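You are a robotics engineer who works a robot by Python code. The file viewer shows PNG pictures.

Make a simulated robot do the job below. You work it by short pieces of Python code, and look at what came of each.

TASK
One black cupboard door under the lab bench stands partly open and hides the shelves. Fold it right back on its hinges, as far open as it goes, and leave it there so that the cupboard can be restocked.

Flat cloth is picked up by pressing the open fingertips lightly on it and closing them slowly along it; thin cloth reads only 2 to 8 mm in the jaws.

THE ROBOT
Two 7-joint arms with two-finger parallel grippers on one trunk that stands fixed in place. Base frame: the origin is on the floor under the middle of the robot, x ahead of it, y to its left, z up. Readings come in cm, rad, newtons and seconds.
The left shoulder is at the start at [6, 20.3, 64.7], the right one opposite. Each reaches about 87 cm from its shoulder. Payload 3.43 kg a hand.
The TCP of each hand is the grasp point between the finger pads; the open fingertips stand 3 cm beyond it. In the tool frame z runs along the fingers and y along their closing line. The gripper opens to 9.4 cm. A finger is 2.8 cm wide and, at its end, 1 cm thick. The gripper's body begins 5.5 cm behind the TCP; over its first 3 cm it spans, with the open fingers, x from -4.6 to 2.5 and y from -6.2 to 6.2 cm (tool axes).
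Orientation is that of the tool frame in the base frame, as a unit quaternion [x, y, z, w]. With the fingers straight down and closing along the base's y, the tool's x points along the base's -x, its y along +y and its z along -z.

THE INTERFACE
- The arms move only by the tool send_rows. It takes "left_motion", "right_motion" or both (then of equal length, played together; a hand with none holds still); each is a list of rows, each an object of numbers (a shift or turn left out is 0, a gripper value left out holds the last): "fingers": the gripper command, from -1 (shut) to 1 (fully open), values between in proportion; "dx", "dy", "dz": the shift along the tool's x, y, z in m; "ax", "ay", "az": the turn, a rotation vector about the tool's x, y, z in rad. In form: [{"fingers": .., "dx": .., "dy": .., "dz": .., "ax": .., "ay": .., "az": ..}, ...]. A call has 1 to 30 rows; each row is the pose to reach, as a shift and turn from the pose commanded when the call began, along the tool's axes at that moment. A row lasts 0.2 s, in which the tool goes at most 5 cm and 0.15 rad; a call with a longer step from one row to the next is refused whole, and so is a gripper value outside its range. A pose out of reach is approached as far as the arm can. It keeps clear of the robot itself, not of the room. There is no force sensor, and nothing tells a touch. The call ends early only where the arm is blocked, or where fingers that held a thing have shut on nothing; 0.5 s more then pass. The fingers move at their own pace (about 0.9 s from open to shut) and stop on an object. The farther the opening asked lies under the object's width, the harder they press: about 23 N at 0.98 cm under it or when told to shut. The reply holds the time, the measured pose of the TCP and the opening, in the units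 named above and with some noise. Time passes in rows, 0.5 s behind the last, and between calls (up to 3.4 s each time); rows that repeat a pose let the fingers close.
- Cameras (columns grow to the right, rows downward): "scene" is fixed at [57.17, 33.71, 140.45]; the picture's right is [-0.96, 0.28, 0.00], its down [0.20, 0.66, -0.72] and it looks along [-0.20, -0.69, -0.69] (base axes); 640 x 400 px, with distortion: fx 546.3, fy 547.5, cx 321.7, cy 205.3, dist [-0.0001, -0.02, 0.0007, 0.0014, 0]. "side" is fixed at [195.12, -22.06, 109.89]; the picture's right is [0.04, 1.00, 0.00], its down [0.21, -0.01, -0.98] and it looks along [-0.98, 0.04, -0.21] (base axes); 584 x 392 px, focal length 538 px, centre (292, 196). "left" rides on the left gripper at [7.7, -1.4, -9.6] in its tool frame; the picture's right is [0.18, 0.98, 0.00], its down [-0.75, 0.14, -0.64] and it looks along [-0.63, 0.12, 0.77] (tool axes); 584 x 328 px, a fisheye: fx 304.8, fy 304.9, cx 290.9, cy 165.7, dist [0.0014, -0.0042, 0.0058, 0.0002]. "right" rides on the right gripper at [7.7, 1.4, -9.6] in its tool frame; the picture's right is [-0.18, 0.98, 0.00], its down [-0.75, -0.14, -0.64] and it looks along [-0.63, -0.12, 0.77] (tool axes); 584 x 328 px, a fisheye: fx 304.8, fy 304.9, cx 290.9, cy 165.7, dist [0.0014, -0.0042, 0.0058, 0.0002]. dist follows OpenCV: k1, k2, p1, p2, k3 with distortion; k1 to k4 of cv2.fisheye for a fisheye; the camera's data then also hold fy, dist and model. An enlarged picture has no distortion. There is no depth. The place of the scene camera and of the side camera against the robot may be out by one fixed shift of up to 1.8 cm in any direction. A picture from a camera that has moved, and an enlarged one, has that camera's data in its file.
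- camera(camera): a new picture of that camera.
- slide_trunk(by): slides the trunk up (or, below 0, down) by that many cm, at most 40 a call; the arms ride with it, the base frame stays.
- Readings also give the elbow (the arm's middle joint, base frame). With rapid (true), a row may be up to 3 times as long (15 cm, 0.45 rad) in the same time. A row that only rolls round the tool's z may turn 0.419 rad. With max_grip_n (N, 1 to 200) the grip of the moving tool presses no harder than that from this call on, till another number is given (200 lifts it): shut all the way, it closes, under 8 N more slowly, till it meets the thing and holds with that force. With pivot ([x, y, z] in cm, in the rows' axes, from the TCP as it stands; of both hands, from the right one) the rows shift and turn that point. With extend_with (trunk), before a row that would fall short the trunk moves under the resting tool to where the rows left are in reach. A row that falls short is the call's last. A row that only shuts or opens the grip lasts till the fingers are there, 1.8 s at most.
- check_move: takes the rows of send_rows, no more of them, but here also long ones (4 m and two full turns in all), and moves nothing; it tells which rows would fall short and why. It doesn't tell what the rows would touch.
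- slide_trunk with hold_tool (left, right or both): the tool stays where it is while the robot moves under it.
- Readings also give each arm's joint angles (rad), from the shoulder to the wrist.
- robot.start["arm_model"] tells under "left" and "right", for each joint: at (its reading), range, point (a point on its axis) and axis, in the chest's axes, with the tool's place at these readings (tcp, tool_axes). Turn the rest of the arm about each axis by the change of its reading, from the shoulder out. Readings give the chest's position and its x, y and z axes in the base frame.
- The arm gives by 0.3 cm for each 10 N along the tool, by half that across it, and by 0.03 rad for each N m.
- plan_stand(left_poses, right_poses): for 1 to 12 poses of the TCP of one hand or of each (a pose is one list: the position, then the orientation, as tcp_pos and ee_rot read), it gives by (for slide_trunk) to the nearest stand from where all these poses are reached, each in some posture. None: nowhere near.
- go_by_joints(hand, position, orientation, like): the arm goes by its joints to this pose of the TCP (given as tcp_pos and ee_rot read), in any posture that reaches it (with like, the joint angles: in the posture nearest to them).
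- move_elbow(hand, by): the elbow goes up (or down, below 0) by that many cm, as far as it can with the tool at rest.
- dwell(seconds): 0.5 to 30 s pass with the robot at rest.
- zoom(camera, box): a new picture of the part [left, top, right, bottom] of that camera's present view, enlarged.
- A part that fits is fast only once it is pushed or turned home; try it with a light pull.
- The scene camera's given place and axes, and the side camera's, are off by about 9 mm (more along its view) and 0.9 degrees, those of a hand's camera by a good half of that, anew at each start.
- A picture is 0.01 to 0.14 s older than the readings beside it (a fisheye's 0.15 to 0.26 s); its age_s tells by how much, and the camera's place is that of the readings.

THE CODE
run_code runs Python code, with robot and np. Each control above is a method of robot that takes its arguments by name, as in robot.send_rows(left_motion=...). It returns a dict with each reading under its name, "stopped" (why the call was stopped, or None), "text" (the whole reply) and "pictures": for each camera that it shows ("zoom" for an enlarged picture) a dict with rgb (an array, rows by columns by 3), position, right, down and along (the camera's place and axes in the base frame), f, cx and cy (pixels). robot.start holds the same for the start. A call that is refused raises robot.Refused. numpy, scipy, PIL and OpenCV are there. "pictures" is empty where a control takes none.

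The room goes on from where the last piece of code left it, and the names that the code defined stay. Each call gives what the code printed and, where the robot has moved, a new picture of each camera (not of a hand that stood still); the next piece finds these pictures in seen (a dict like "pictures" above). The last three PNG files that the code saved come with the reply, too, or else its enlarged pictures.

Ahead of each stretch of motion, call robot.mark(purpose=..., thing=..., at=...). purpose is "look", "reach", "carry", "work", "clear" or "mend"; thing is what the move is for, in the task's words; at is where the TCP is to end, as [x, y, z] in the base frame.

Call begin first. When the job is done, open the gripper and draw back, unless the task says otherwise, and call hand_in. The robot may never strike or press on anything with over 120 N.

Request:
begin()

```text
The code runs in /workdir/runs/start0.
time_s: 0.0
left_tcp_pos: [31.23, 3.36, 94.73]
left_ee_rot: [-0.001, 1.0, 0.0, -0.002]
left_grip_width: 9.37
left_joint angles: [-1.058, 0.22, -0.175, 1.182, -0.201, 2.009, 0.822]
left_elbow: [12.29, 22.84, 98.98]
right_tcp_pos: [29.08, -24.78, 94.57]
right_ee_rot: [0.0, 1.0, 0.001, -0.002]
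right_grip_width: 9.41
right_joint angles: [0.658, -0.284, 0.806, 1.372, -0.157, 2.011, 0.058]
right_elbow: [2.17, -25.56, 98.41]
trunk travel left (down, up): [-20.2, 4.8]
chest position: [0.14, -0.08, 64.5]
chest axes: [[1.0, 0.0, -0.0012], [0.0, 1.0, 0.0005], [0.0012, -0.0005, 1.0]]
at 0 s; pictures: scene, right, left, side
```

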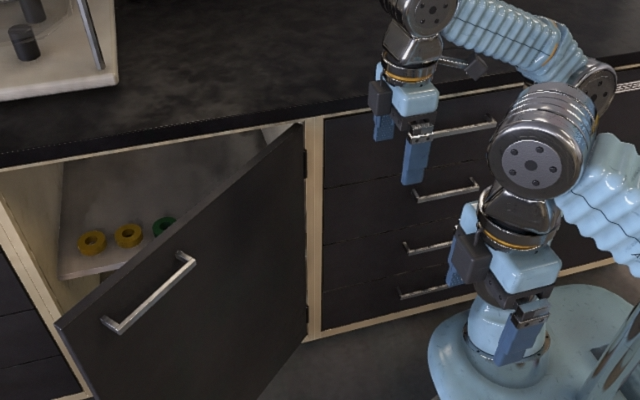

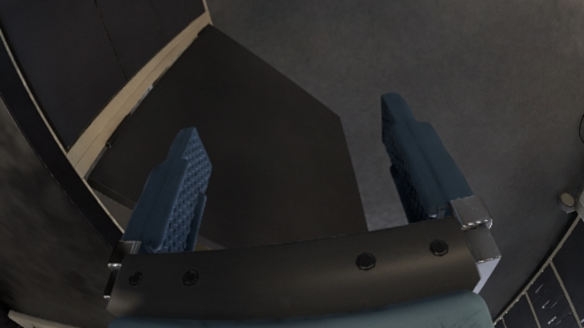

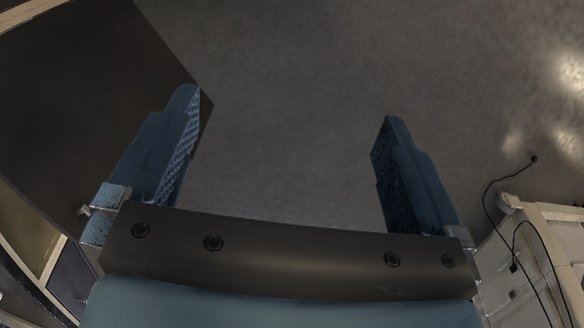

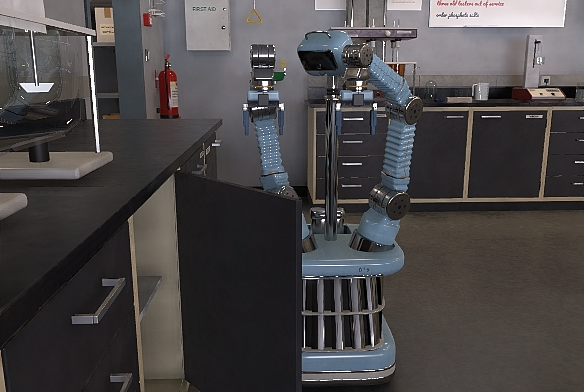

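```python
import json
from PIL import Image
S=robot.start
print(S.keys())
print(S['arm_model'])
for k,v in S['pictures'].items():
    print(k,{a:b for a,b in v.items() if a!='rgb'})
    Image.fromarray(v['rgb']).resize((v['rgb'].shape[1]*2,v['rgb'].shape[0]*2),Image.LANCZOS).save(f's_{k}.png')
```

```text
dict_keys(['stopped', 'text', 'time_s', 'left_tcp_pos', 'left_ee_rot', 'left_grip_width', 'left_joint angles', 'left_elbow', 'right_tcp_pos', 'right_ee_rot', 'right_grip_width', 'right_joint angles', 'right_elbow', 'trunk travel left (down, up)', 'chest position', 'chest axes', 'pictures', 'arm_model'])
{'left': {'at': [-1.05784, 0.22009, -0.17418, 1.18141, -0.20089, 2.00905, 0.82153], 'range': [[-2.25147, 2.25147], [-1.46608, 2.05949], [-2.56563, 2.56563], [0.03491, 2.56563], [-2.86234, 2.86234], [-2.00713, 2.00713], [-3.00197, 3.00197]], 'point': [[5.94, 14.75, -15.1], [5.92, 20.31, 0.1], [7.01, 21.92, 10.21], [11.83, 22.83, 34.01], [17.58, 17.73, 41.57], [30.85, 3.45, 50.74], [30.86, 3.45, 43.74]], 'axis': [[-0.0011, 0.3434, 0.9392], [0.8715, 0.461, -0.1675], [-0.106, -0.1565, -0.982], [0.7753, 0.6054, -0.1801], [-0.6163, 0.6626, -0.4257], [0.7321, 0.6812, 0.0004], [-0.0013, 0.0008, 1.0]], 'slides': [False, False, False, False, False, False, False], 'tcp': [30.88, 3.44, 30.24], 'tool_axes': [[-1.0, -0.0002, -0.0013], [-0.0002, 1.0, -0.0008], [0.0013, -0.0008, -1.0]]}, 'right': {'at': [0.65747, -0.28519, 0.80599, 1.37131, -0.15795, 2.00992, 0.05829], 'range': [[-2.25147, 2.25147], [-1.46608, 2.05949], [-2.56563, 2.56563], [0.03491, 2.56563], [-2.86234, 2.86234], [-2.00713, 2.00713], [-3.00197, 3.00197]], 'point': [[5.94, -14.71, -15.09], [5.92, -20.25, 0.12], [3.62, -21.97, 10.01], [1.77, -25.66, 33.96], [9.43, -25.78, 41.54], [28.88, -24.63, 50.72], [28.89, -24.63,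 43.72]], 'axis': [[0.0011, 0.3425, -0.9396], [0.6108, 0.7436, 0.2718], [-0.2238, -0.1671, 0.9602], [-0.1251, 0.982, 0.1417], [0.9031, 0.0535, 0.4262], [-0.0589, 0.9983, -0.0006], [0.0011, -0.0005, -1.0]], 'slides': [False, False, False, False, False, False, False], 'tcp': [28.9, -24.64, 30.22], 'tool_axes': [[-1.0, -0.0006, -0.0011], [-0.0006, 1.0, -0.0005], [0.0011, -0.0005, -1.0]]}}
scene {'position': array([ 57.17,  33.71, 140.45]), 'right': array([-0.9594,  0.2822,  0.    ]), 'down': array([ 0.1956,  0.6649, -0.7209]), 'along': array([-0.2034, -0.6916, -0.693 ]), 'f': 546.3, 'cx': 321.7, 'cy': 205.3, 'fy': 547.5, 'dist': array([-0.0001, -0.02  ,  0.0007,  0.0014,  0.    ]), 'model': 'radial', 'age_s': 0.081}
right {'position': array([ 21.34, -23.44, 104.12]), 'right': array([ 0.1839,  0.9829, -0.0012]), 'down': array([ 0.7537, -0.1403,  0.642 ]), 'along': array([ 0.6309, -0.119 , -0.7666]), 'f': 304.8, 'cx': 290.9, 'cy': 165.7, 'fy': 304.9, 'dist': array([ 0.0014, -0.0042,  0.0058,  0.0002]), 'model': 'fisheye', 'age_s': 0.211}
left {'position': array([ 23.56,   1.81, 104.32]), 'right': array([-0.1826,  0.9832, -0.    ]), 'down': array([0.7548, 0.1402, 0.6408]), 'along': array([ 0.6301,  0.117 , -0.7677]), 'f': 304.8, 'cx': 290.9, 'cy': 165.7, 'fy': 304.9, 'dist': array([ 0.0014, -0.0042,  0.0058,  0.0002]), 'model': 'fisheye', 'age_s': 0.245}
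side {'position': array([195.12, -22.06, 109.89]), 'right': array([0.04  , 0.9992, 0.    ]), 'down': array([ 0.2149, -0.0086, -0.9766]), 'along': array([-0.9758,  0.0391, -0.215 ]), 'f': 538.5, 'cx': 292.0, 'cy': 196.0, 'age_s': 0.11}
at 0 s; pictures: s_right.png, s_left.png, s_side.png
```

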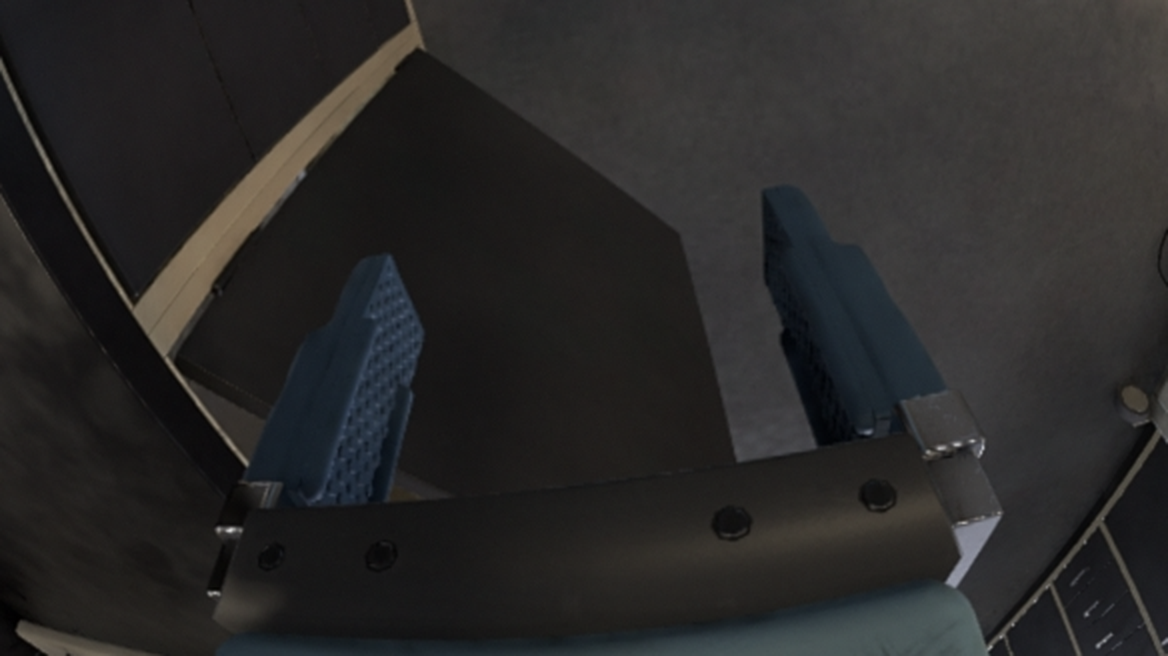

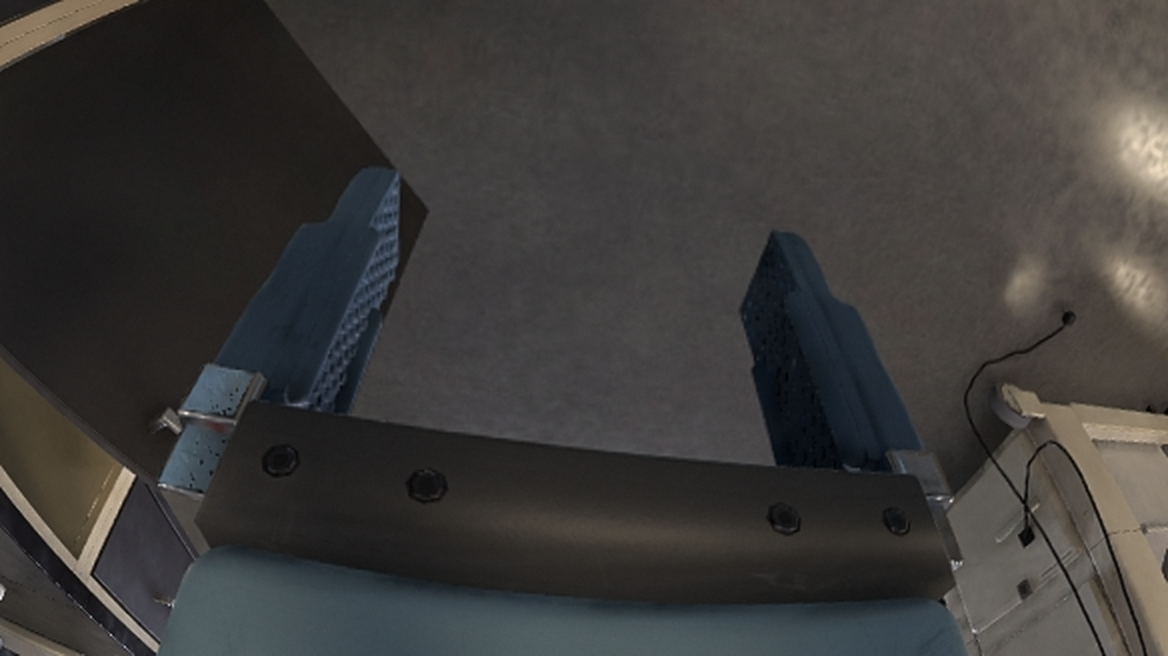

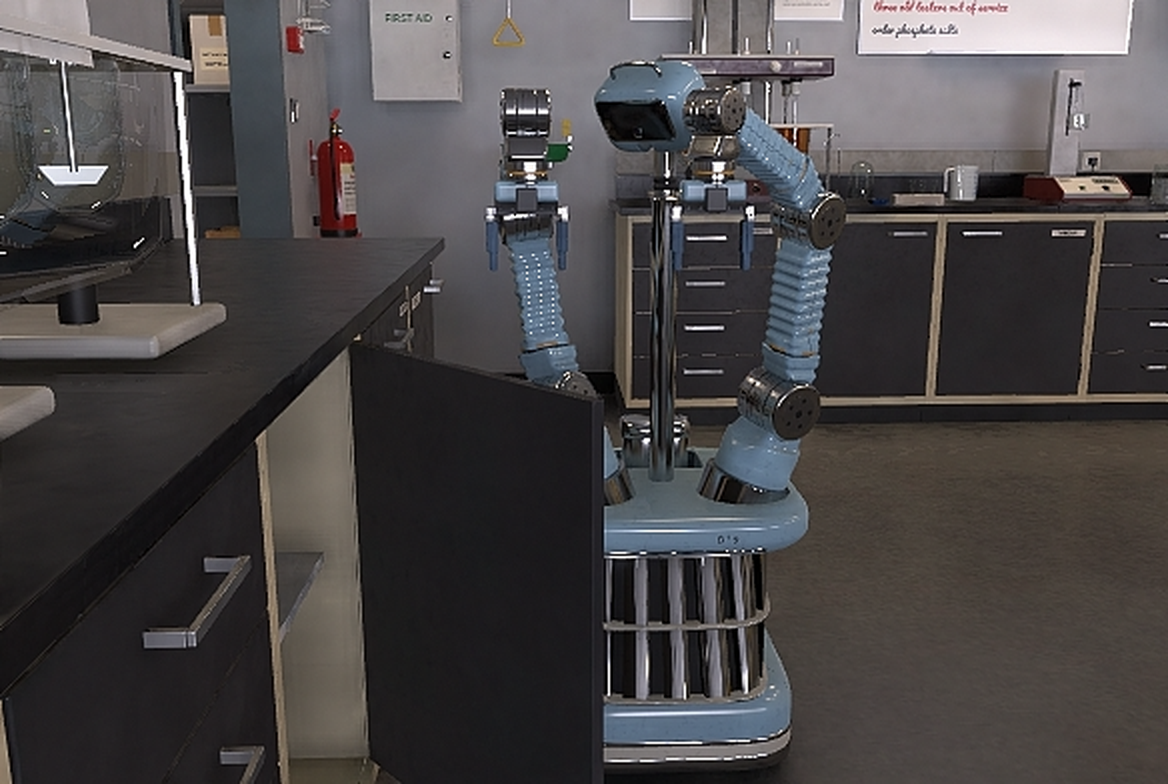

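```python
import cv2
def gam(im,g=0.6): return (255*(im/255.)**g).astype(np.uint8)
Z={}
def zm(name,cam,box,g=0.6):
    r=robot.zoom(camera=cam,box=box); p=r['pictures']['zoom']; Z[name]=p
    Image.fromarray(gam(p['rgb'],g)).save(name+'.png')
    print(name,p['rgb'].shape,{a:b for a,b in p.items() if a!='rgb'})
    return p
v=S['pictures']['scene']
Image.fromarray(gam(v['rgb'])).resize((1280,800),Image.LANCZOS).save('a.png')
zm('z1','scene',[30,220,230,370])
zm('z2','scene',[230,90,400,360])
```

```text
z1 (397, 640, 3) {'position': array([ 57.17,  33.71, 140.45]), 'right': array([-0.9594,  0.2822,  0.    ]), 'down': array([ 0.1956,  0.6649, -0.7209]), 'along': array([-0.2034, -0.6916, -0.693 ]), 'f': 1442.6, 'cx': 828.2, 'cy': -38.7, 'age_s': 0.081}
z2 (397, 640, 3) {'position': array([ 57.17,  33.71, 140.45]), 'right': array([-0.9594,  0.2822,  0.    ]), 'down': array([ 0.1956,  0.6649, -0.7209]), 'along': array([-0.2034, -0.6916, -0.693 ]), 'f': 804.4, 'cx': 329.9, 'cy': 169.4, 'age_s': 0.081}
at 0 s; pictures: a.png, z1.png, z2.png
```

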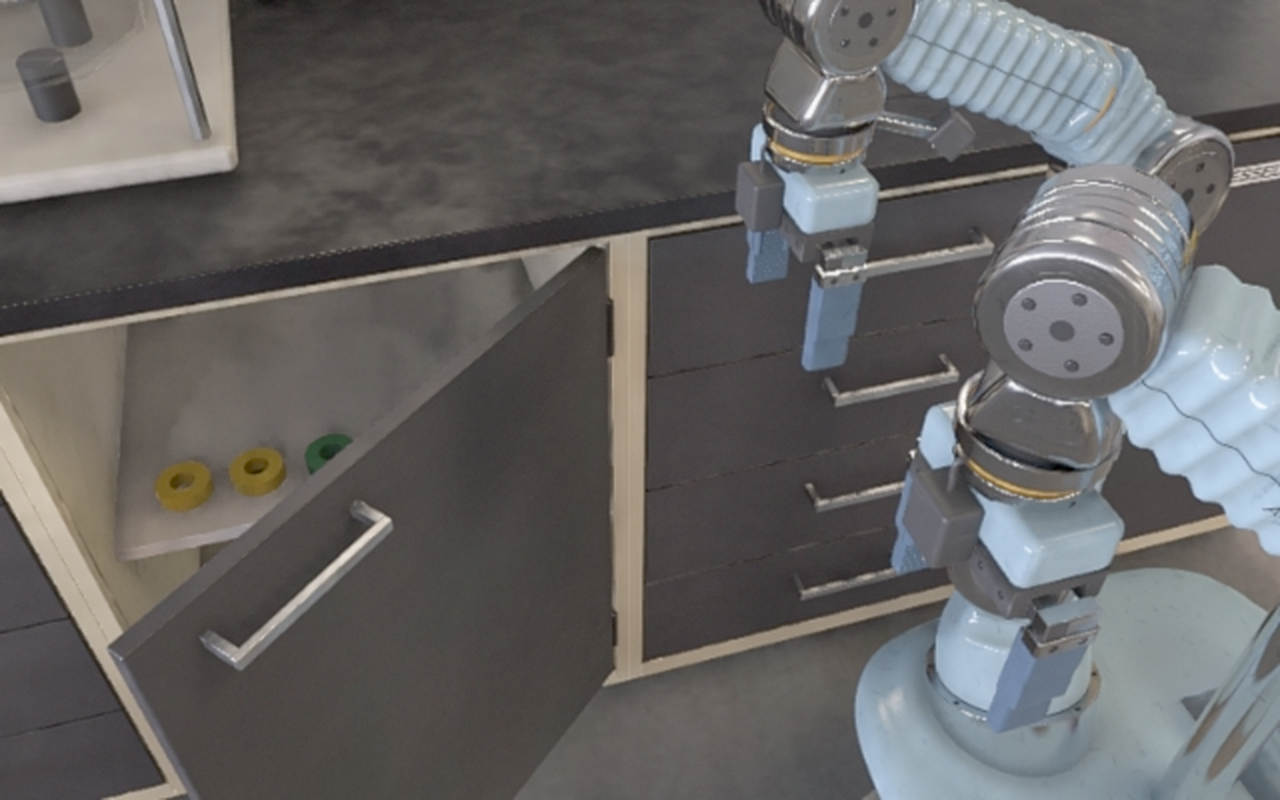

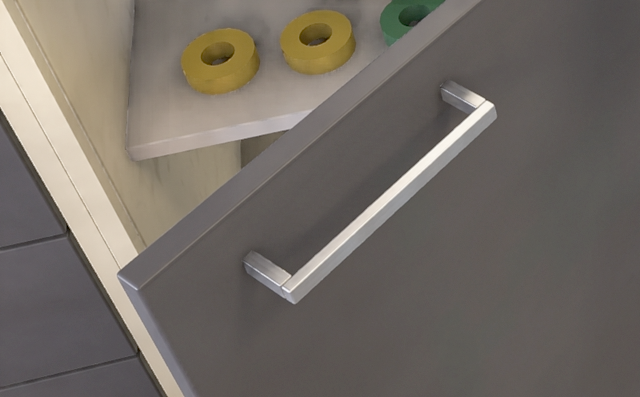

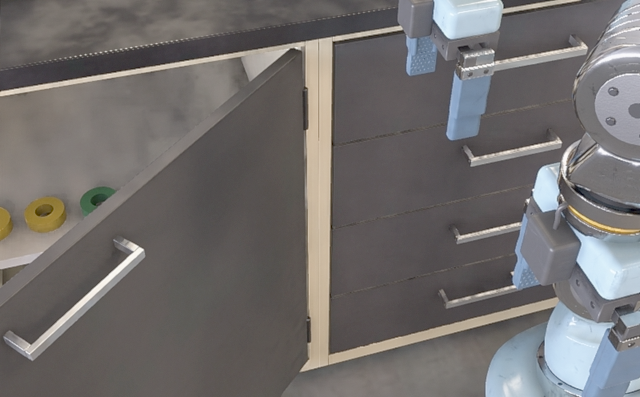

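```python
zm('z3','side',[160,140,320,250])
zm('z4','right',[40,0,380,240],0.5)
zm('z5','left',[0,0,260,300],0.5)
```

```text
z3 (392, 584, 3) {'position': array([195.12, -22.06, 109.89]), 'right': array([0.04  , 0.9992, 0.    ]), 'down': array([ 0.2149, -0.0086, -0.9766]), 'along': array([-0.9758,  0.0391, -0.215 ]), 'f': 1919.0, 'cx': 477.3, 'cy': 199.6, 'age_s': 0.11}
z4 (584, 584, 3) {'position': array([ 21.34, -23.44, 104.12]), 'right': array([ 0.1839,  0.9829, -0.0012]), 'down': array([ 0.7537, -0.1403,  0.642 ]), 'along': array([ 0.6309, -0.119 , -0.7666]), 'f': 367.4, 'cx': 460.4, 'cy': 383.7, 'age_s': 0.211}
z5 (584, 584, 3) {'position': array([ 23.56,   1.81, 104.32]), 'right': array([-0.1826,  0.9832, -0.    ]), 'down': array([0.7548, 0.1402, 0.6408]), 'along': array([ 0.6301,  0.117 , -0.7677]), 'f': 348.2, 'cx': 600.8, 'cy': 331.5, 'age_s': 0.245}
at 0 s; pictures: z3.png, z4.png, z5.png
```

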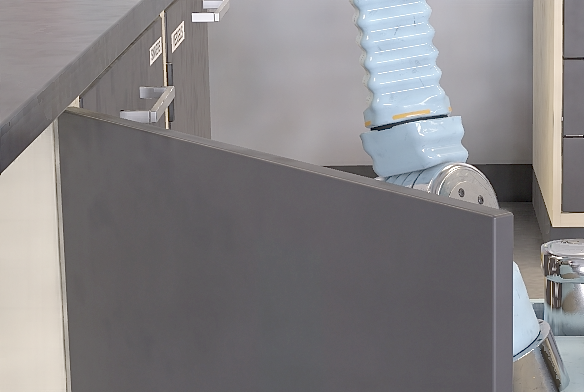

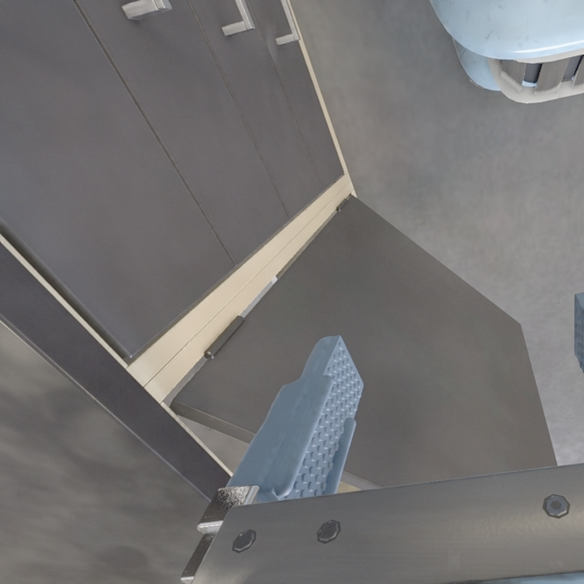

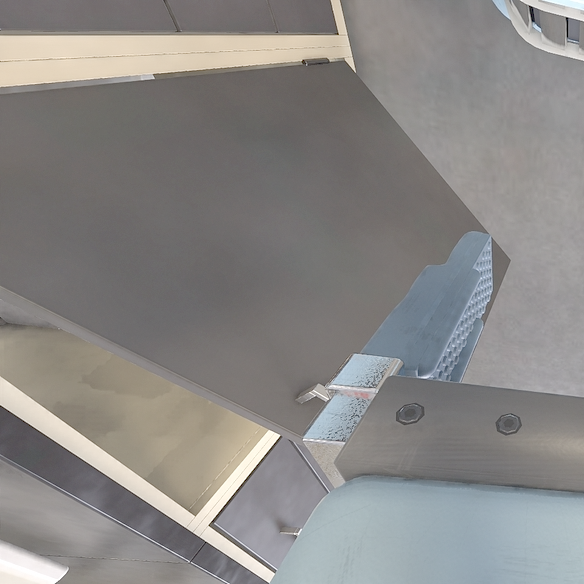

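```python
def ray(p,u,v):
    fx=p['f']; fy=p.get('fy',fx)
    K=np.array([[fx,0,p['cx']],[0,fy,p['cy']],[0,0,1.]])
    pt=np.array([[[u,v]]],float)
    m=p.get('model')
    if m=='fisheye': x,y=cv2.fisheye.undistortPoints(pt,K,np.array(p['dist'],float))[0,0]
    elif m=='radial': x,y=cv2.undistortPoints(pt,K,np.array(p['dist'],float))[0,0]
    else: x,y=(u-p['cx'])/fx,(v-p['cy'])/fy
    d=np.array(p['right'])*x+np.array(p['down'])*y+np.array(p['along'])
    return np.array(p['position'],float),d/np.linalg.norm(d)
def proj(p,X):
    X=np.atleast_2d(np.array(X,float))-p['position']
    c=np.stack([X@p['right'],X@p['down'],X@p['along']],1)
    fx=p['f']; fy=p.get('fy',fx)
    K=np.array([[fx,0,p['cx']],[0,fy,p['cy']],[0,0,1.]])
    m=p.get('model')
    if m=='fisheye': return cv2.fisheye.projectPoints(c[None],np.zeros(3),np.zeros(3),K,np.array(p['dist'],float))[0][0]
    d=np.array(p['dist'],float) if m=='radial' else np.zeros(5)
    return cv2.projectPoints(c,np.zeros(3),np.zeros(3),K,d)[0][:,0]
def tri(*obs):
    A=np.zeros((3,3));b=np.zeros(3);R=[]
    for p,u,v in obs:
        o,d=ray(p,u,v);M=np.eye(3)-np.outer(d,d);A+=M;b+=M@o;R.append((o,M))
    X=np.linalg.solve(A,b)
    return X.round(2),[round(float(np.linalg.norm(M@(X-o))),2) for o,M in R]
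def onz(p,u,v,z):
    o,d=ray(p,u,v);return (o+d*(z-o[2])/d[2]).round(2)
def ony(p,u,v,y):
    o,d=ray(p,u,v);return (o+d*(y-o[1])/d[1]).round(2)
P=S['pictures']
print('free top inner',tri((Z['z1'],117,274),(Z['z3'],495,215)))
print('free top outer',tri((Z['z1'],136,288),(Z['z3'],513,211)))
print('hinge top outer',tri((Z['z2'],302,51),(Z['z4'],171,403),(Z['z3'],76,107)))
print('hinge bot outer',tri((Z['z2'],307,362),(Z['z4'],352,195),(Z['z5'],346,61)))
print('free bot outer',tri((Z['z4'],521,323),(Z['z5'],511,261)))
print('upper hinge top',tri((Z['z2'],305.5,88),(Z['z4'],208,355)))
print('upper hinge bot',tri((Z['z2'],306,130),(Z['z4'],241,318)))
print('lower hinge top',tri((Z['z2'],309,318),(Z['z4'],338,209),(Z['z5'],303,62)))
print('lower hinge bot',tri((Z['z2'],309,343),(Z['z4'],347,200),(Z['z5'],329,60)))
print('handle near foot',tri((Z['z1'],446,90),(Z['z5'],299,399)))
print('drawer top corner',tri((Z['z2'],333,42),(Z['z4'],130,362)))
print('drawer bot corner',tri((Z['z2'],329,354),(Z['z4'],344,175),(Z['z5'],337,34)))
```

```text
free top inner (array([ 78.58, -15.12,  82.32]), [1.45, 1.45])
free top outer (array([ 77.63, -13.95,  82.38]), [1.42, 1.42])
hinge top outer (array([ 36.67, -48.69,  82.3 ]), [1.92, 1.03, 0.92])
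hinge bot outer (array([ 37.58, -53.26,   4.43]), [1.94, 1.23, 0.94])
free bot outer (array([ 80.55, -16.07,   7.32]), [0.27, 0.27])
upper hinge top (array([ 36.56, -49.81,  74.71]), [1.38, 1.38])
upper hinge bot (array([ 36.74, -50.41,  66.88]), [1.53, 1.53])
lower hinge top (array([ 37.  , -52.35,  20.21]), [1.96, 1.12, 1.04])
lower hinge bot (array([ 37.11, -52.59,  11.72]), [1.87, 1.2, 0.97])
handle near foot (array([ 62.89, -27.2 ,  76.64]), [0.98, 0.98])
drawer top corner (array([ 32.6 , -49.55,  81.43]), [1.25, 1.25])
drawer bot corner (array([ 32.99, -53.43,   5.04]), [1.93, 1.2, 1.05])
at 0 s; pictures: none, as the robot has not moved
```

```python
zm('z6','scene',[340,70,480,200],0.7)
zm('z7','scene',[420,220,580,380],0.7)
zm('z8','side',[230,40,400,150],0.7)
```

```text
z6 (397, 640, 3) {'position': array([ 57.17,  33.71, 140.45]), 'right': array([-0.9594,  0.2822,  0.    ]), 'down': array([ 0.1956,  0.6649, -0.7209]), 'along': array([-0.2034, -0.6916, -0.693 ]), 'f': 1669.7, 'cx': 50.3, 'cy': 412.8, 'age_s': 0.081}
z7 (397, 640, 3) {'position': array([ 57.17,  33.71, 140.45]), 'right': array([-0.9594,  0.2822,  0.    ]), 'down': array([ 0.1956,  0.6649, -0.7209]), 'along': array([-0.2034, -0.6916, -0.693 ]), 'f': 1357.5, 'cx': -122.8, 'cy': -36.3, 'age_s': 0.081}
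z8 (392, 584, 3) {'position': array([195.12, -22.06, 109.89]), 'right': array([0.04  , 0.9992, 0.    ]), 'down': array([ 0.2149, -0.0086, -0.9766]), 'along': array([-0.9758,  0.0391, -0.215 ]), 'f': 1849.9, 'cx': 213.0, 'cy': 543.0, 'age_s': 0.11}
at 0 s; pictures: z6.png, z7.png, z8.png
```

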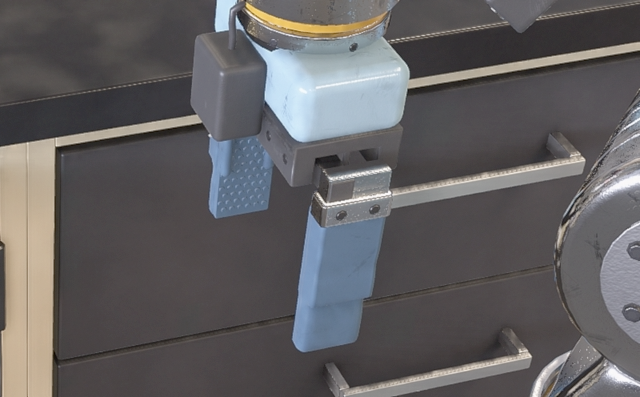

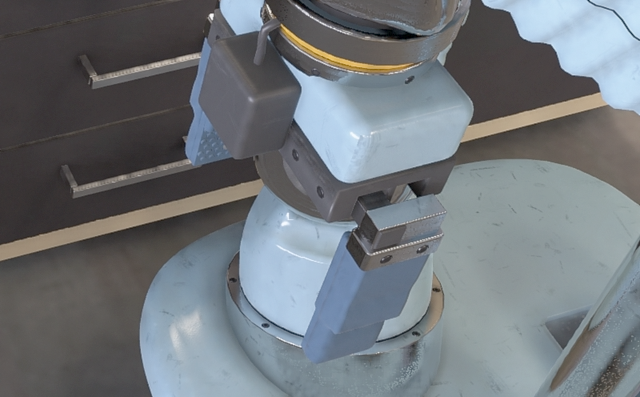

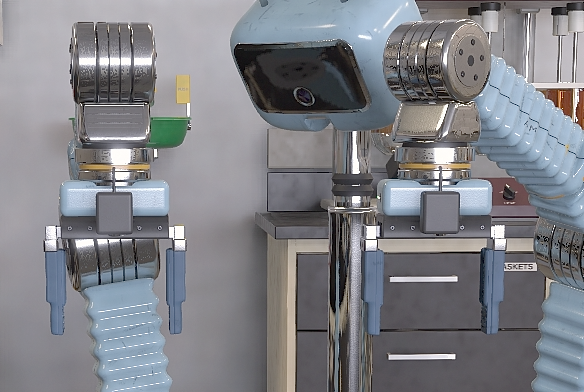

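```python
from scipy.optimize import least_squares
from scipy.spatial.transform import Rotation as Rot
cams=['scene','side','right','left']
camof={'z1':0,'z2':0,'z6':0,'z7':0,'z3':1,'z8':1,'z4':2,'z5':3}
def adj(p,c):
    q=dict(p);R=Rot.from_rotvec(c[3:]).as_matrix()
    q['position']=np.array(p['position'])+c[:3]
    for k in('right','down','along'): q[k]=R@np.array(p[k])
    return q
rt=np.array([29.08,-24.75,94.65]);lt=np.array([31.15,3.36,94.73])
known=[('z6',216,218,rt+[1.4,-4.7,-3]),('z6',269,209,rt+[-1.4,-4.7,-3]),('z6',300,352,rt+[1.4,5.6,-3]),('z6',358,341,rt+[-1.4,5.6,-3]),
('z7',312,363,lt+[1.4,5.6,-3]),('z7',376,345,lt+[-1.4,5.6,-3]),('z7',195,166,lt+[1.4,-4.7,-3]),
('z8',57.5,334,rt+[1.4,-5.2,-3]),('z8',175.5,334,rt+[1.4,5.2,-3]),('z8',374,334,lt+[1.4,-5.2,-3]),('z8',491,333,lt+[1.4,5.2,-3])]
names=['ox','oy','fx','fy','zt','zb','th','hx','hy','h1','h2','h3','h4','dx','dy','dzt','dzb']
x0=np.array([37,-50,78,-14,82,6,1.8,36.7,-50,74,67,20,12,32.6,-50,81,5.])
def model(g):
    o=g[0:2];f=g[2:4];u=(f-o)/np.linalg.norm(f-o);n=np.array([-u[1],u[0]]);zt,zb,th=g[4:7];h=g[7:9];d=g[13:15]
    return [('z1',117,274,[*(f-th*n),zt]),('z3',495,215,[*(f-th*n),zt]),('z1',136,288,[*f,zt]),('z3',513,211,[*f,zt]),
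    ('z2',302,51,[*o,zt]),('z4',171,403,[*o,zt]),('z3',76,107,[*o,zt]),
    ('z2',307,362,[*o,zb]),('z4',352,195,[*o,zb]),('z5',346,61,[*o,zb]),('z4',521,323,[*f,zb]),('z5',511,261,[*f,zb]),
    ('z2',305.5,88,[*h,g[9]]),('z4',208,355,[*h,g[9]]),('z2',306,130,[*h,g[10]]),('z4',241,318,[*h,g[10]]),
    ('z2',309,318,[*h,g[11]]),('z4',338,209,[*h,g[11]]),('z5',303,62,[*h,g[11]]),('z2',309,343,[*h,g[12]]),('z4',347,200,[*h,g[12]]),('z5',329,60,[*h,g[12]]),
    ('z2',333,42,[*d,g[15]]),('z4',130,362,[*d,g[15]]),('z2',329,354,[*d,g[16]]),('z4',344,175,[*d,g[16]]),('z5',337,34,[*d,g[16]])]
def res(x,show=False):
    C=x[:24].reshape(4,6).copy();sh=x[24:27];g=x[27:]
    r=[C[:2,:3].ravel()/0.6,C[:2,3:].ravel()/0.01,C[2:,:3].ravel()/0.35,C[2:,3:].ravel()/0.006,sh/0.9]
    C[:2,:3]+=sh
    for z,u,v,X in known+model(g):
        e=proj(adj(Z[z],C[camof[z]]),X)[0]-[u,v]
        if show: print(z,u,v,e.round(1))
        r.append(e/1.5)
    return np.concatenate(r)
sol=least_squares(res,np.r_[np.zeros(27),x0])
res(sol.x,True)
C=sol.x[:24].reshape(4,6).copy();C[:2,:3]+=sol.x[24:27];print(C.round(3))
sd=np.sqrt(np.diag(np.linalg.inv(sol.jac.T@sol.jac)))
g=sol.x[27:]
for n_,a,b in zip(names,g,sd[27:]):print(n_,round(a,2),round(b,2))
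print(np.linalg.norm(g[2:4]-g[:2]),np.degrees(np.arctan2(g[3]-g[1],g[2]-g[0])))
```

```text
z6 216 218 [0.4 0.6]
z6 269 209 [ 0.5 -0. ]
z6 300 352 [ 0.3 -1.1]
z6 358 341 [-0.1 -1.7]
z7 312 363 [0.9 0. ]
z7 376 345 [-1.8  0. ]
z7 195 166 [0.1 1.6]
z8 57.5 334 [0.6 0.8]
z8 175.5 334 [-0.9 -0.1]
z8 374 334 [ 0.6 -0.1]
z8 491 333 [-0.1  0. ]
z1 117 274 [-0.5 -0.3]
z3 495 215 [ 0.8 -0.2]
z1 136 288 [0.6 0. ]
z3 513 211 [-0.2  0.2]
z2 302 51 [-1.2  0.1]
z4 171 403 [ 0.1 -1. ]
z3 76 107 [-0.7 -0.5]
z2 307 362 [0.3 0.4]
z4 352 195 [ 1.2 -0.4]
z5 346 61 [ 0.2 -0.1]
z4 521 323 [-0.2  1.1]
z5 511 261 [-0.7  0.6]
z2 305.5 88 [-0.4  0.8]
z4 208 355 [-0.3  0.5]
z2 306 130 [-0.2 -0.4]
z4 241 318 [ 0.3 -0.2]
z2 309 318 [-0.  -0.2]
z4 338 209 [0.4 0.1]
z5 303 62 [ 0.1 -0.3]
z2 309 343 [0.4 0.1]
z4 347 200 [ 0.1 -0.6]
z5 329 60 [-0.4 -0.1]
z2 333 42 [-0.   1.9]
z4 130 362 [-0.8  0.6]
z2 329 354 [ 0.3 -0.5]
z4 344 175 [ 0.8 -0.5]
z5 337 34 [0.1 0.3]
[[ 8.150e-01 -2.429e+00 -1.940e-01 -1.300e-02  1.100e-02 -1.200e-02]
 [ 1.001e+00 -9.910e-01 -1.970e-01 -3.000e-03 -4.000e-03 -2.000e-03]
 [-4.170e-01  5.100e-02  2.390e-01  1.100e-02  1.000e-03 -5.000e-03]
 [ 1.100e-02 -1.490e-01  8.400e-02 -4.000e-03 -2.000e-03 -3.000e-03]]
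ox 36.39 0.17
oy -50.08 0.17
fx 77.3 0.15
fy -15.86 0.14
zt 82.17 0.13
zb 13.27 0.55
th 1.48 0.1
hx 35.97 0.15
hy -49.88 0.3
h1 76.29 0.3
h2 69.33 0.35
h3 26.92 0.64
h4 19.45 0.71
dx 32.15 0.16
dy -50.11 0.35
dzt 82.41 0.29
dzb 14.27 0.81
53.33148839984764 39.90895313892992
at 0 s; pictures: none, as the robot has not moved
```

```python
def A(z): return adj(Z[z],C[camof[z]])
PA={k:adj(P[k],C[i]) for i,k in enumerate(cams)}
o=g[:2];f=g[2:4];u=(f-o)/np.linalg.norm(f-o);n=np.array([-u[1],u[0]])
def onplane(p,uu,vv,off):
    oo,d=ray(p,uu,vv);t=(off-(oo[:2]-o)@n)/(d[:2]@n);X=oo+t*d
    return X.round(2),round(float((X[:2]-o)@u),2)
print('feet top',onplane(A('z1'),447,83,0),onplane(A('z1'),249,255,0))
for off in(2.5,3,3.5,4): print(off,onplane(A('z1'),493,105,off),onplane(A('z1'),290,292,off))
# bench frame top edge
for uv in[(0,343),(300,290),(600,237),(900,190),(1270,130)]: print(onz(PA['scene'],uv[0]/2,uv[1]/2,82.5))
for uv in[(643,662),(940,587)]: print(onz(PA['scene'],uv[0]/2,uv[1]/2,14))
zm('z9','side',[270,180,420,392],0.7);camof['z9']=1
zm('z10','scene',[400,250,640,400],0.7);camof['z10']=0
zm('z11','right',[200,0,584,120],0.6);camof['z11']=2
```

```text
feet top (array([ 62.11, -28.57,  78.33]), 33.53) (array([ 73.12, -19.35,  78.43]), 47.89)
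2.5 (array([ 59.83, -27.21,  77.15]), 32.65) (array([ 71.47, -17.47,  77.08]), 47.83)
3 (array([ 59.81, -26.58,  77.84]), 33.04) (array([ 71.32, -16.94,  77.77]), 48.05)
3.5 (array([ 59.79, -25.94,  78.52]), 33.43) (array([ 71.18, -16.41,  78.45]), 48.28)
4 (array([ 59.77, -25.31,  79.21]), 33.83) (array([ 71.03, -15.89,  79.14]), 48.51)
[ 88.12 -50.98  82.5 ]
[ 63.73 -51.28  82.5 ]
[ 36.31 -51.7   82.5 ]
[  5.6 -51.2  82.5]
[-38.57 -50.99  82.5 ]
[ 32.09 -50.16  14.  ]
[-12.83 -49.97  14.  ]
z9 (392, 584, 3) {'position': array([195.12, -22.06, 109.89]), 'right': array([0.04  , 0.9992, 0.    ]), 'down': array([ 0.2149, -0.0086, -0.9766]), 'along': array([-0.9758,  0.0391, -0.215 ]), 'f': 995.7, 'cx': 194.0, 'cy': 29.6, 'age_s': 0.11}
z10 (397, 640, 3) {'position': array([ 57.17,  33.71, 140.45]), 'right': array([-0.9594,  0.2822,  0.    ]), 'down': array([ 0.1956,  0.6649, -0.7209]), 'along': array([-0.2034, -0.6916, -0.693 ]), 'f': 1445.1, 'cx': -204.9, 'cy': -117.9, 'age_s': 0.081}
z11 (584, 584, 3) {'position': array([ 21.34, -23.44, 104.12]), 'right': array([ 0.1839,  0.9829, -0.0012]), 'down': array([ 0.7537, -0.1403,  0.642 ]), 'along': array([ 0.6309, -0.119 , -0.7666]), 'f': 285.7, 'cx': 97.9, 'cy': 451.4, 'age_s': 0.211}
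at 0 s; pictures: z9.png, z10.png, z11.png
```

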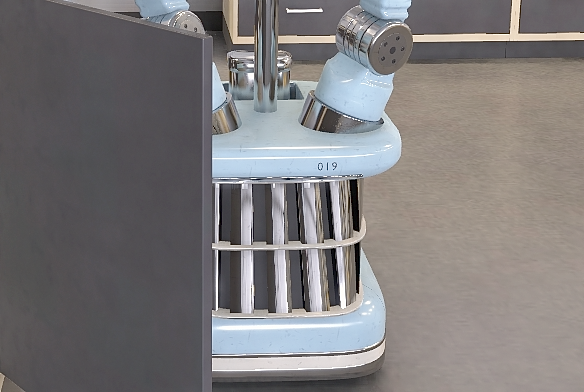

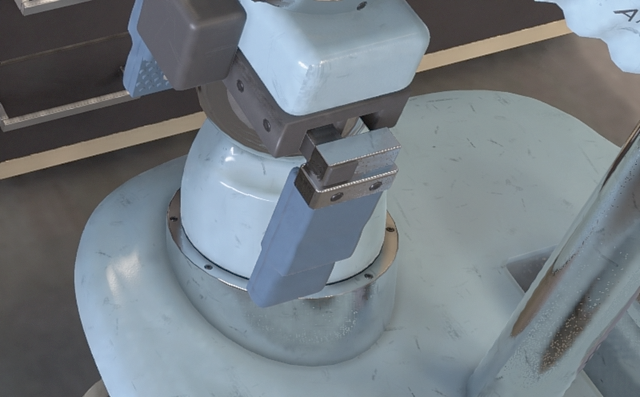

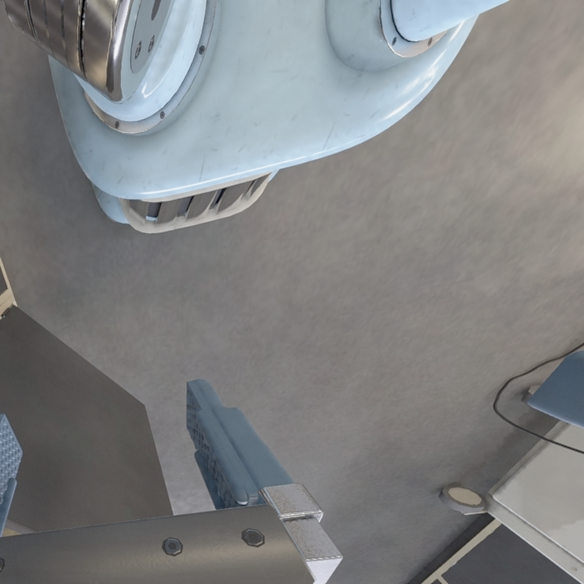

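```python
zm('z12','left',[150,0,584,100],0.6);camof['z12']=3
for uv in[(52,80),(70,150),(90,182),(120,197),(160,199),(220,184),(300,165),(380,133),(440,80)]: print('chest',onz(A('z11'),*uv,44))
for uv in[(125,215),(140,232),(170,230),(240,210),(270,178)]: print('cage',onz(A('z11'),*uv,28))
for uv in[(95,195),(108,218),(122,223)]: print('base',onz(A('z11'),*uv,12))
for uv in[(185,155),(110,195),(75,265),(85,335),(105,390)]: print('chest sc',onz(A('z10'),*uv,45))
print(S['chest position'])
```

```text
z12 (584, 584, 3) {'position': array([ 23.56,   1.81, 104.32]), 'right': array([-0.1826,  0.9832, -0.    ]), 'down': array([0.7548, 0.1402, 0.6408]), 'along': array([ 0.6301,  0.117 , -0.7677]), 'f': 258.3, 'cx': 144.5, 'cy': 444.8, 'age_s': 0.245}
chest [  6.61 -26.21  44.  ]
chest [ 13.26 -25.48  44.  ]
chest [ 17.15 -23.31  44.  ]
chest [ 19.74 -19.02  44.  ]
chest [ 21.17 -12.82  44.  ]
chest [21.17 -3.58 44.  ]
chest [21.29  8.12 44.  ]
chest [19.99 18.61 44.  ]
chest [16.25 24.43 44.  ]
cage [ 22.37 -17.24  28.  ]
cage [ 25.73 -14.47  28.  ]
cage [26.6  -8.19 28.  ]
cage [26.04  6.02 28.  ]
cage [22.2  11.18 28.  ]
base [ 17.62 -22.56  12.  ]
base [ 22.44 -20.21  12.  ]
base [ 24.07 -16.89  12.  ]
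chest sc [  6.67 -26.4   45.  ]
chest sc [ 14.19 -24.66  45.  ]
chest sc [ 19.52 -19.71  45.  ]
chest sc [ 21.32 -14.2   45.  ]
chest sc [21.81 -9.91 45.  ]
[0.14, -0.08, 64.5]
at 0 s; pictures: z12.png
```

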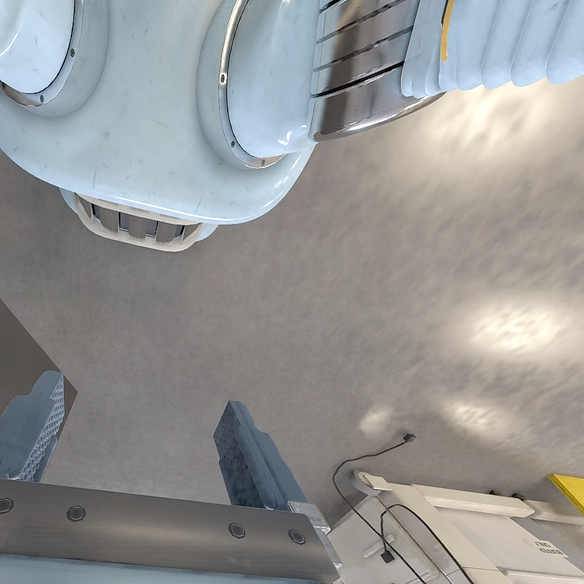

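```python
def xz(*obs):
    M=[];b=[]
    for p,uu,vv in obs:
        oo,d=ray(p,uu,vv);nn=np.array([-d[2],d[0]]);M.append(nn);b.append(nn@oo[[0,2]])
    return np.linalg.lstsq(np.array(M),np.array(b),rcond=None)[0].round(1)
for vv in(180,245,314,355,372): print(vv,xz((A('z9'),280,vv),(A('z11'),200,223)),xz((A('z9'),280,vv),(A('z12'),135,246)))
H=np.array([35.97,-49.9]);ZT=82.2
OFF=((g[:2]-H)@n)-0.85;print('mid-panel offset',OFF)
def doorpose(th,r=29.,z=81.6,tilt=20):
    t=np.radians(th);uu=np.array([np.cos(t),np.sin(t),0]);nn=np.array([-np.sin(t),np.cos(t),0]);a=np.radians(tilt)
    p=np.array([*H,z])+r*uu+OFF*nn
    zz=np.sin(a)*uu+np.array([0,0,-np.cos(a)])
    return p,Rot.from_matrix(np.stack([np.cross(nn,zz),nn,zz],1))
def rows(p0,R0,poses,fing=None):
    out=[]
    for i,(p,R) in enumerate(poses):
        d=R0.inv().apply(p-p0)/100;a=(R0.inv()*R).as_rotvec()
        r=dict(zip(['dx','dy','dz','ax','ay','az'],map(float,[*d,*a])))
        if fing is not None: r['fingers']=float(fing[i] if np.ndim(fing) else fing)
        out.append(r)
    return out
p0=np.array(S['right_tcp_pos']);R0=Rot.from_quat(S['right_ee_rot'])
for r_,tilt in[(28,15),(28,20),(28,25),(26,20)]:
    ps=[doorpose(40,r_,88,tilt)]+[doorpose(t,r_,81.6,tilt) for t in(40,50,60,70,80,90,100,105)]+[doorpose(100,r_,92,tilt)]
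    print(r_,tilt,robot.check_move(right_motion=rows(p0,R0,ps))['text'])
```

```text
180 [25.5 43. ] [26.4 43.3]
245 [26.4 30.6] [27.  30.9]
314 [27.4 17.2] [27.6 17.3]
355 [28.   9.1] [28.   9.1]
372 [28.3  5.7] [28.2  5.6]
mid-panel offset -1.252326459425545
28 15 right hand would fall short: row 1 (row 1: joint 6 at its end (1 is at the shoulder); short by 0.4 cm and 0.017 rad; another posture of the arm reaches the last pose; with extend_with the robot looks for a place from which the rows are in reach)
28 20 every row is in reach
28 25 every row is in reach
26 20 every row is in reach
at 0 s; pictures: scene, side
```

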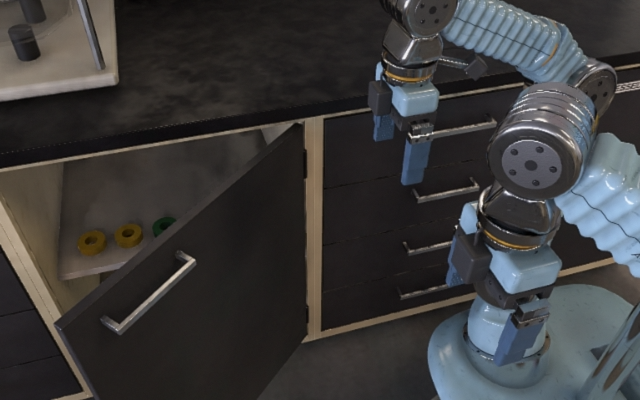

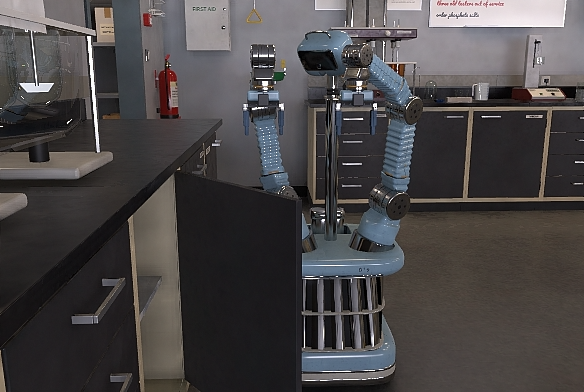

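```python
from scipy.spatial.transform import Slerp
RR,TILT=27.5,22
def ease(n): s=np.arange(1,n+1)/n; return s*s*(3-2*s)
def fcmd(w): return w/9.4*2-1
pg,Rg=doorpose(39.9,RR,81.6,TILT)
p1=pg-Rg.apply([0,0,6.5])
sl=Slerp([0,1],Rot.concatenate([R0,Rg]))
ss=ease(12)
ps=[(p0+(p1-p0)*s+np.array([0,0,1.0*np.sin(np.pi*s)]),sl(s)) for s in ss]
rw=rows(p0,R0,ps,[1+(fcmd(6)-1)*s for s in ss])
c=robot.check_move(right_motion=rw)['text'];print(c)
if 'every row' in c:
    robot.mark(purpose='reach',thing='black cupboard door',at=[float(a) for a in pg])
    r=robot.send_rows(right_motion=rw);print(r['text']);cur=(p1,Rg);print(p1,Rg.as_quat())
```

```text
every row is in reach
time_s: 3.8
left_tcp_pos: [31.16, 3.25, 94.64]
left_ee_rot: [-0.001, 1.0, 0.0, -0.002]
left_grip_width: 9.37
left_joint angles: [-1.059, 0.218, -0.173, 1.185, -0.201, 2.007, 0.824]
left_elbow: [11.89, 23.08, 98.92]
right_tcp_pos: [55.83, -34.7, 87.89]
right_ee_rot: [-0.336, 0.922, 0.064, 0.18]
right_grip_width: 5.91
right_joint angles: [0.504, 0.469, 0.89, 0.777, -0.538, 1.742, -0.648]
right_elbow: [22.47, -36.16, 90.68]
right joints allow a turn about the tool's z of: [3.84, -2.443]
trunk travel left (down, up): [-20.2, 4.8]
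chest position: [0.19, -0.11, 64.54]
chest axes: [[1.0, 0.0, -0.0019], [0.0, 1.0, 0.001], [0.0019, -0.001, 1.0]]
[ 56.00234271 -34.78276955  87.62669505] [-0.33493117  0.92272045  0.06510402  0.17935869]
at 4 s; pictures: scene, right, side
```

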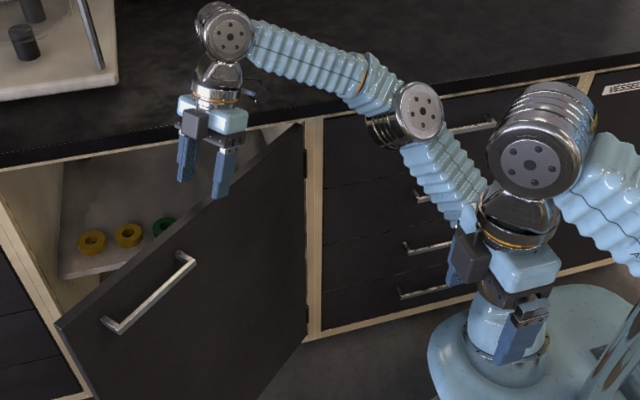

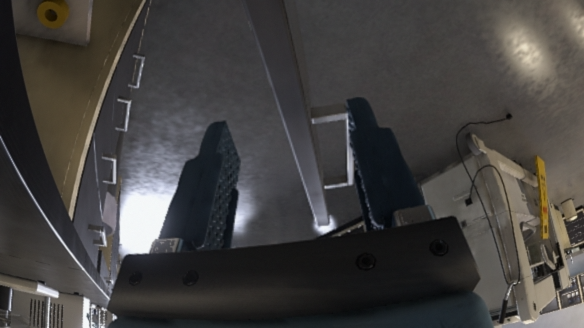

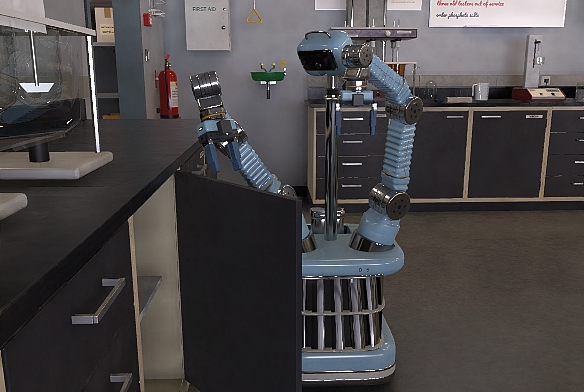

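```python
def adjhand(p):
    # carry the right camera's fitted error along in the camera's own axes
    B0=np.stack([P['right'][k] for k in('right','down','along')],1);B=np.stack([p[k] for k in('right','down','along')],1)
    T=B@B0.T
    return adj(p,np.r_[T@C[2,:3],T@C[2,3:]])
def dpt(th,r,off,z):
    t=np.radians(th);return np.array([H[0]+r*np.cos(t)-off*np.sin(t),H[1]+r*np.sin(t)+off*np.cos(t),z])
def overlay(p,th,name,k=2):
    im=cv2.resize(gam(p['rgb']),None,fx=k,fy=k,interpolation=cv2.INTER_CUBIC)
    for off in(OFF+.85,OFF-.85):
        pts=[dpt(th,r_,off,ZT) for r_ in np.linspace(0.2,53.5,28)]+[dpt(th,53.5,off,z) for z in np.linspace(13,82,15)]
        pts=[q for q in pts if (q-p['position'])@p['along']>1]
        for a in proj(p,pts): cv2.circle(im,(int(a[0]*k),int(a[1]*k)),2,(255,0,0),-1)
    Image.fromarray(im).save(name)
overlay(adjhand(seen['right']),39.9,'o1.png')
ph=adjhand(seen['right'])
for uv in[(245,0),(283,0),(277,100),(306,100),(317,224),(329,223)]:
    X=onz(ph,*uv,ZT);print(X,((X[:2]-H)@u).round(2),((X[:2]-H)@n).round(2))
```

```text
[ 52.61 -38.35  82.2 ] 20.17 -1.82
[ 51.92 -36.9   82.2 ] 20.58 -0.26
[ 57.88 -33.98  82.2 ] 27.02 -1.85
[ 57.16 -32.44  82.2 ] 27.46 -0.2
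[ 76.83 -18.12  82.2 ] 51.73 -1.84
[ 76.07 -16.73  82.2 ] 52.04 -0.28
at 4 s; pictures: o1.png
```

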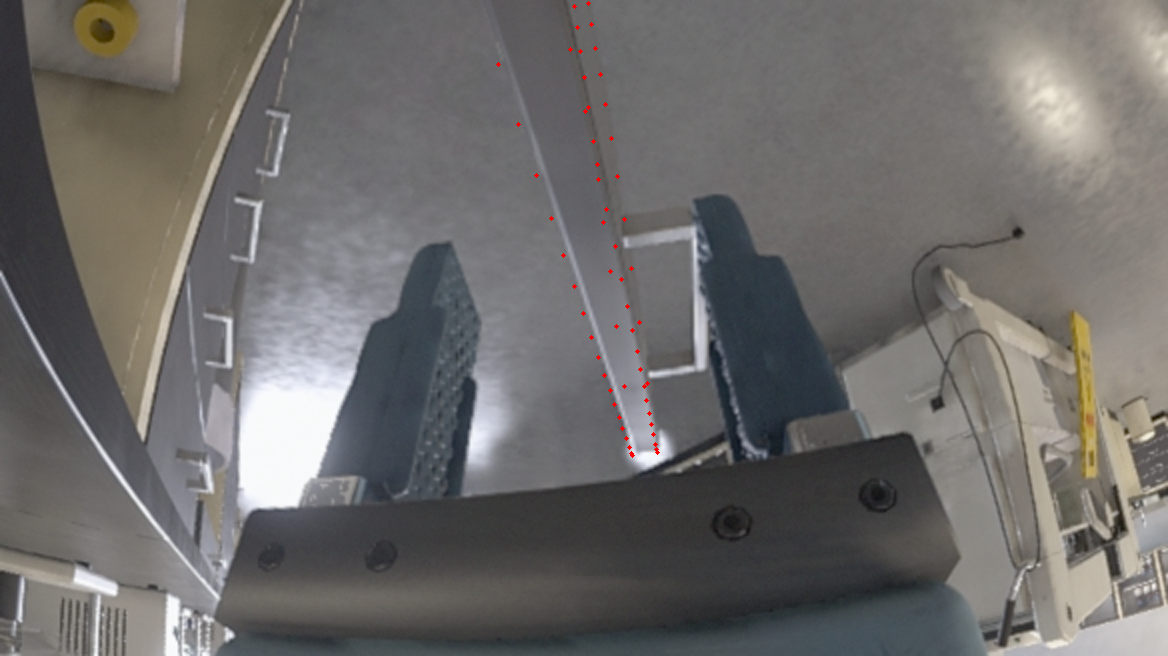

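```python
ss=ease(5)
ps=[(p1+(pg-p1)*s,Rg) for s in ss]+[(pg,Rg)]
rw=rows(*cur,ps,[fcmd(6)]*3+[fcmd(5),fcmd(4),-1])
r=robot.send_rows(right_motion=rw,max_grip_n=10);print(r['text']);cur=(pg,Rg)
def err(r):
    p=np.array(r['right_tcp_pos']);R=Rot.from_quat(r['right_ee_rot'])
    print('tool-frame error',cur[1].inv().apply(p-cur[0]).round(2),(cur[1].inv()*R).as_rotvec().round(3),'width',r['right_grip_width'],'stopped',r['stopped'])
err(r)
```

```text
time_s: 6.8
left_tcp_pos: [31.16, 3.27, 94.63]
left_ee_rot: [-0.001, 1.0, 0.0, -0.002]
left_grip_width: 9.37
left_joint angles: [-1.059, 0.218, -0.173, 1.185, -0.201, 2.007, 0.824]
left_elbow: [11.89, 23.08, 98.92]
right_tcp_pos: [57.94, -33.14, 82.08]
right_ee_rot: [-0.336, 0.922, 0.066, 0.181]
right_grip_width: 2.23
right_joint angles: [0.592, 0.459, 0.881, 1.018, -0.492, 1.524, -0.616]
right_elbow: [21.76, -37.36, 90.27]
right joints allow a turn about the tool's z of: [3.84, -2.618]
trunk travel left (down, up): [-20.2, 4.8]
chest position: [0.19, -0.1, 64.55]
chest axes: [[1.0, 0.0001, -0.002], [-0.0001, 1.0, 0.0008], [0.002, -0.0008, 1.0]]
tool-frame error [-0.28  0.02 -0.41] [-0.001 -0.004 -0.002] width 2.23 stopped None
at 7 s; pictures: scene, right, side
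```

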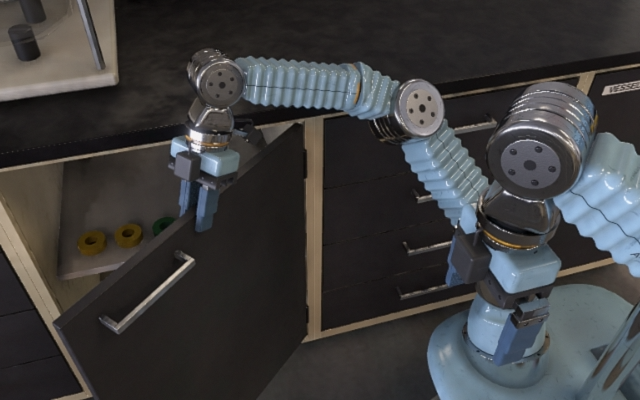

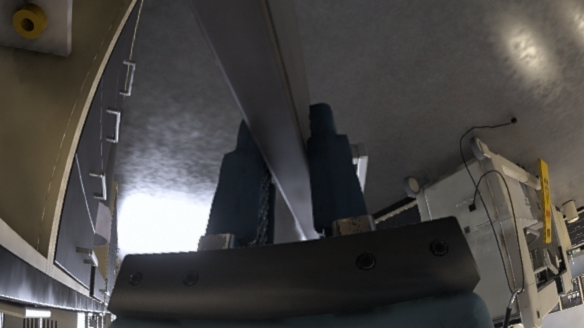

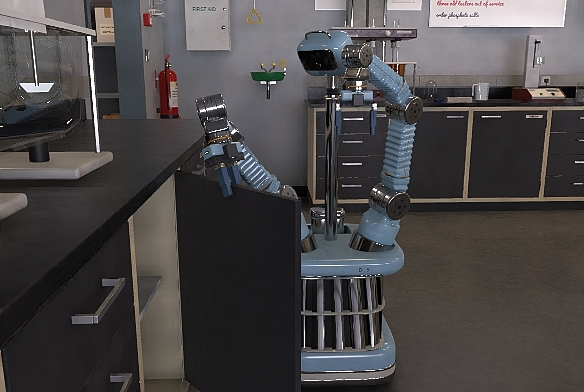

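```python
r=robot.camera(camera='right');print(r['text'])
zm('z13','right',[170,60,420,260]);zm('z14','scene',[140,140,270,250]);zm('z15','side',[180,130,320,220])
camof.update(z14=0,z15=1)
```

```text
taken
z13 (584, 584, 3) {'position': array([ 48.62, -38.99,  87.8 ]), 'right': array([-0.5024,  0.862 ,  0.067 ]), 'down': array([0.4363, 0.1858, 0.8804]), 'along': array([ 0.7464,  0.4716, -0.4695]), 'f': 642.3, 'cx': 281.0, 'cy': 306.3, 'age_s': 0.201}
z14 (397, 640, 3) {'position': array([ 57.17,  33.71, 140.45]), 'right': array([-0.9594,  0.2822,  0.    ]), 'down': array([ 0.1956,  0.6649, -0.7209]), 'along': array([-0.2034, -0.6916, -0.693 ]), 'f': 1972.5, 'cx': 741.8, 'cy': 235.7, 'age_s': 0.071}
z15 (392, 584, 3) {'position': array([195.12, -22.06, 109.89]), 'right': array([0.04  , 0.9992, 0.    ]), 'down': array([ 0.2149, -0.0086, -0.9766]), 'along': array([-0.9758,  0.0391, -0.215 ]), 'f': 2246.3, 'cx': 467.2, 'cy': 283.6, 'age_s': 0.099}
at 7 s; pictures: z13.png, z14.png, z15.png
```

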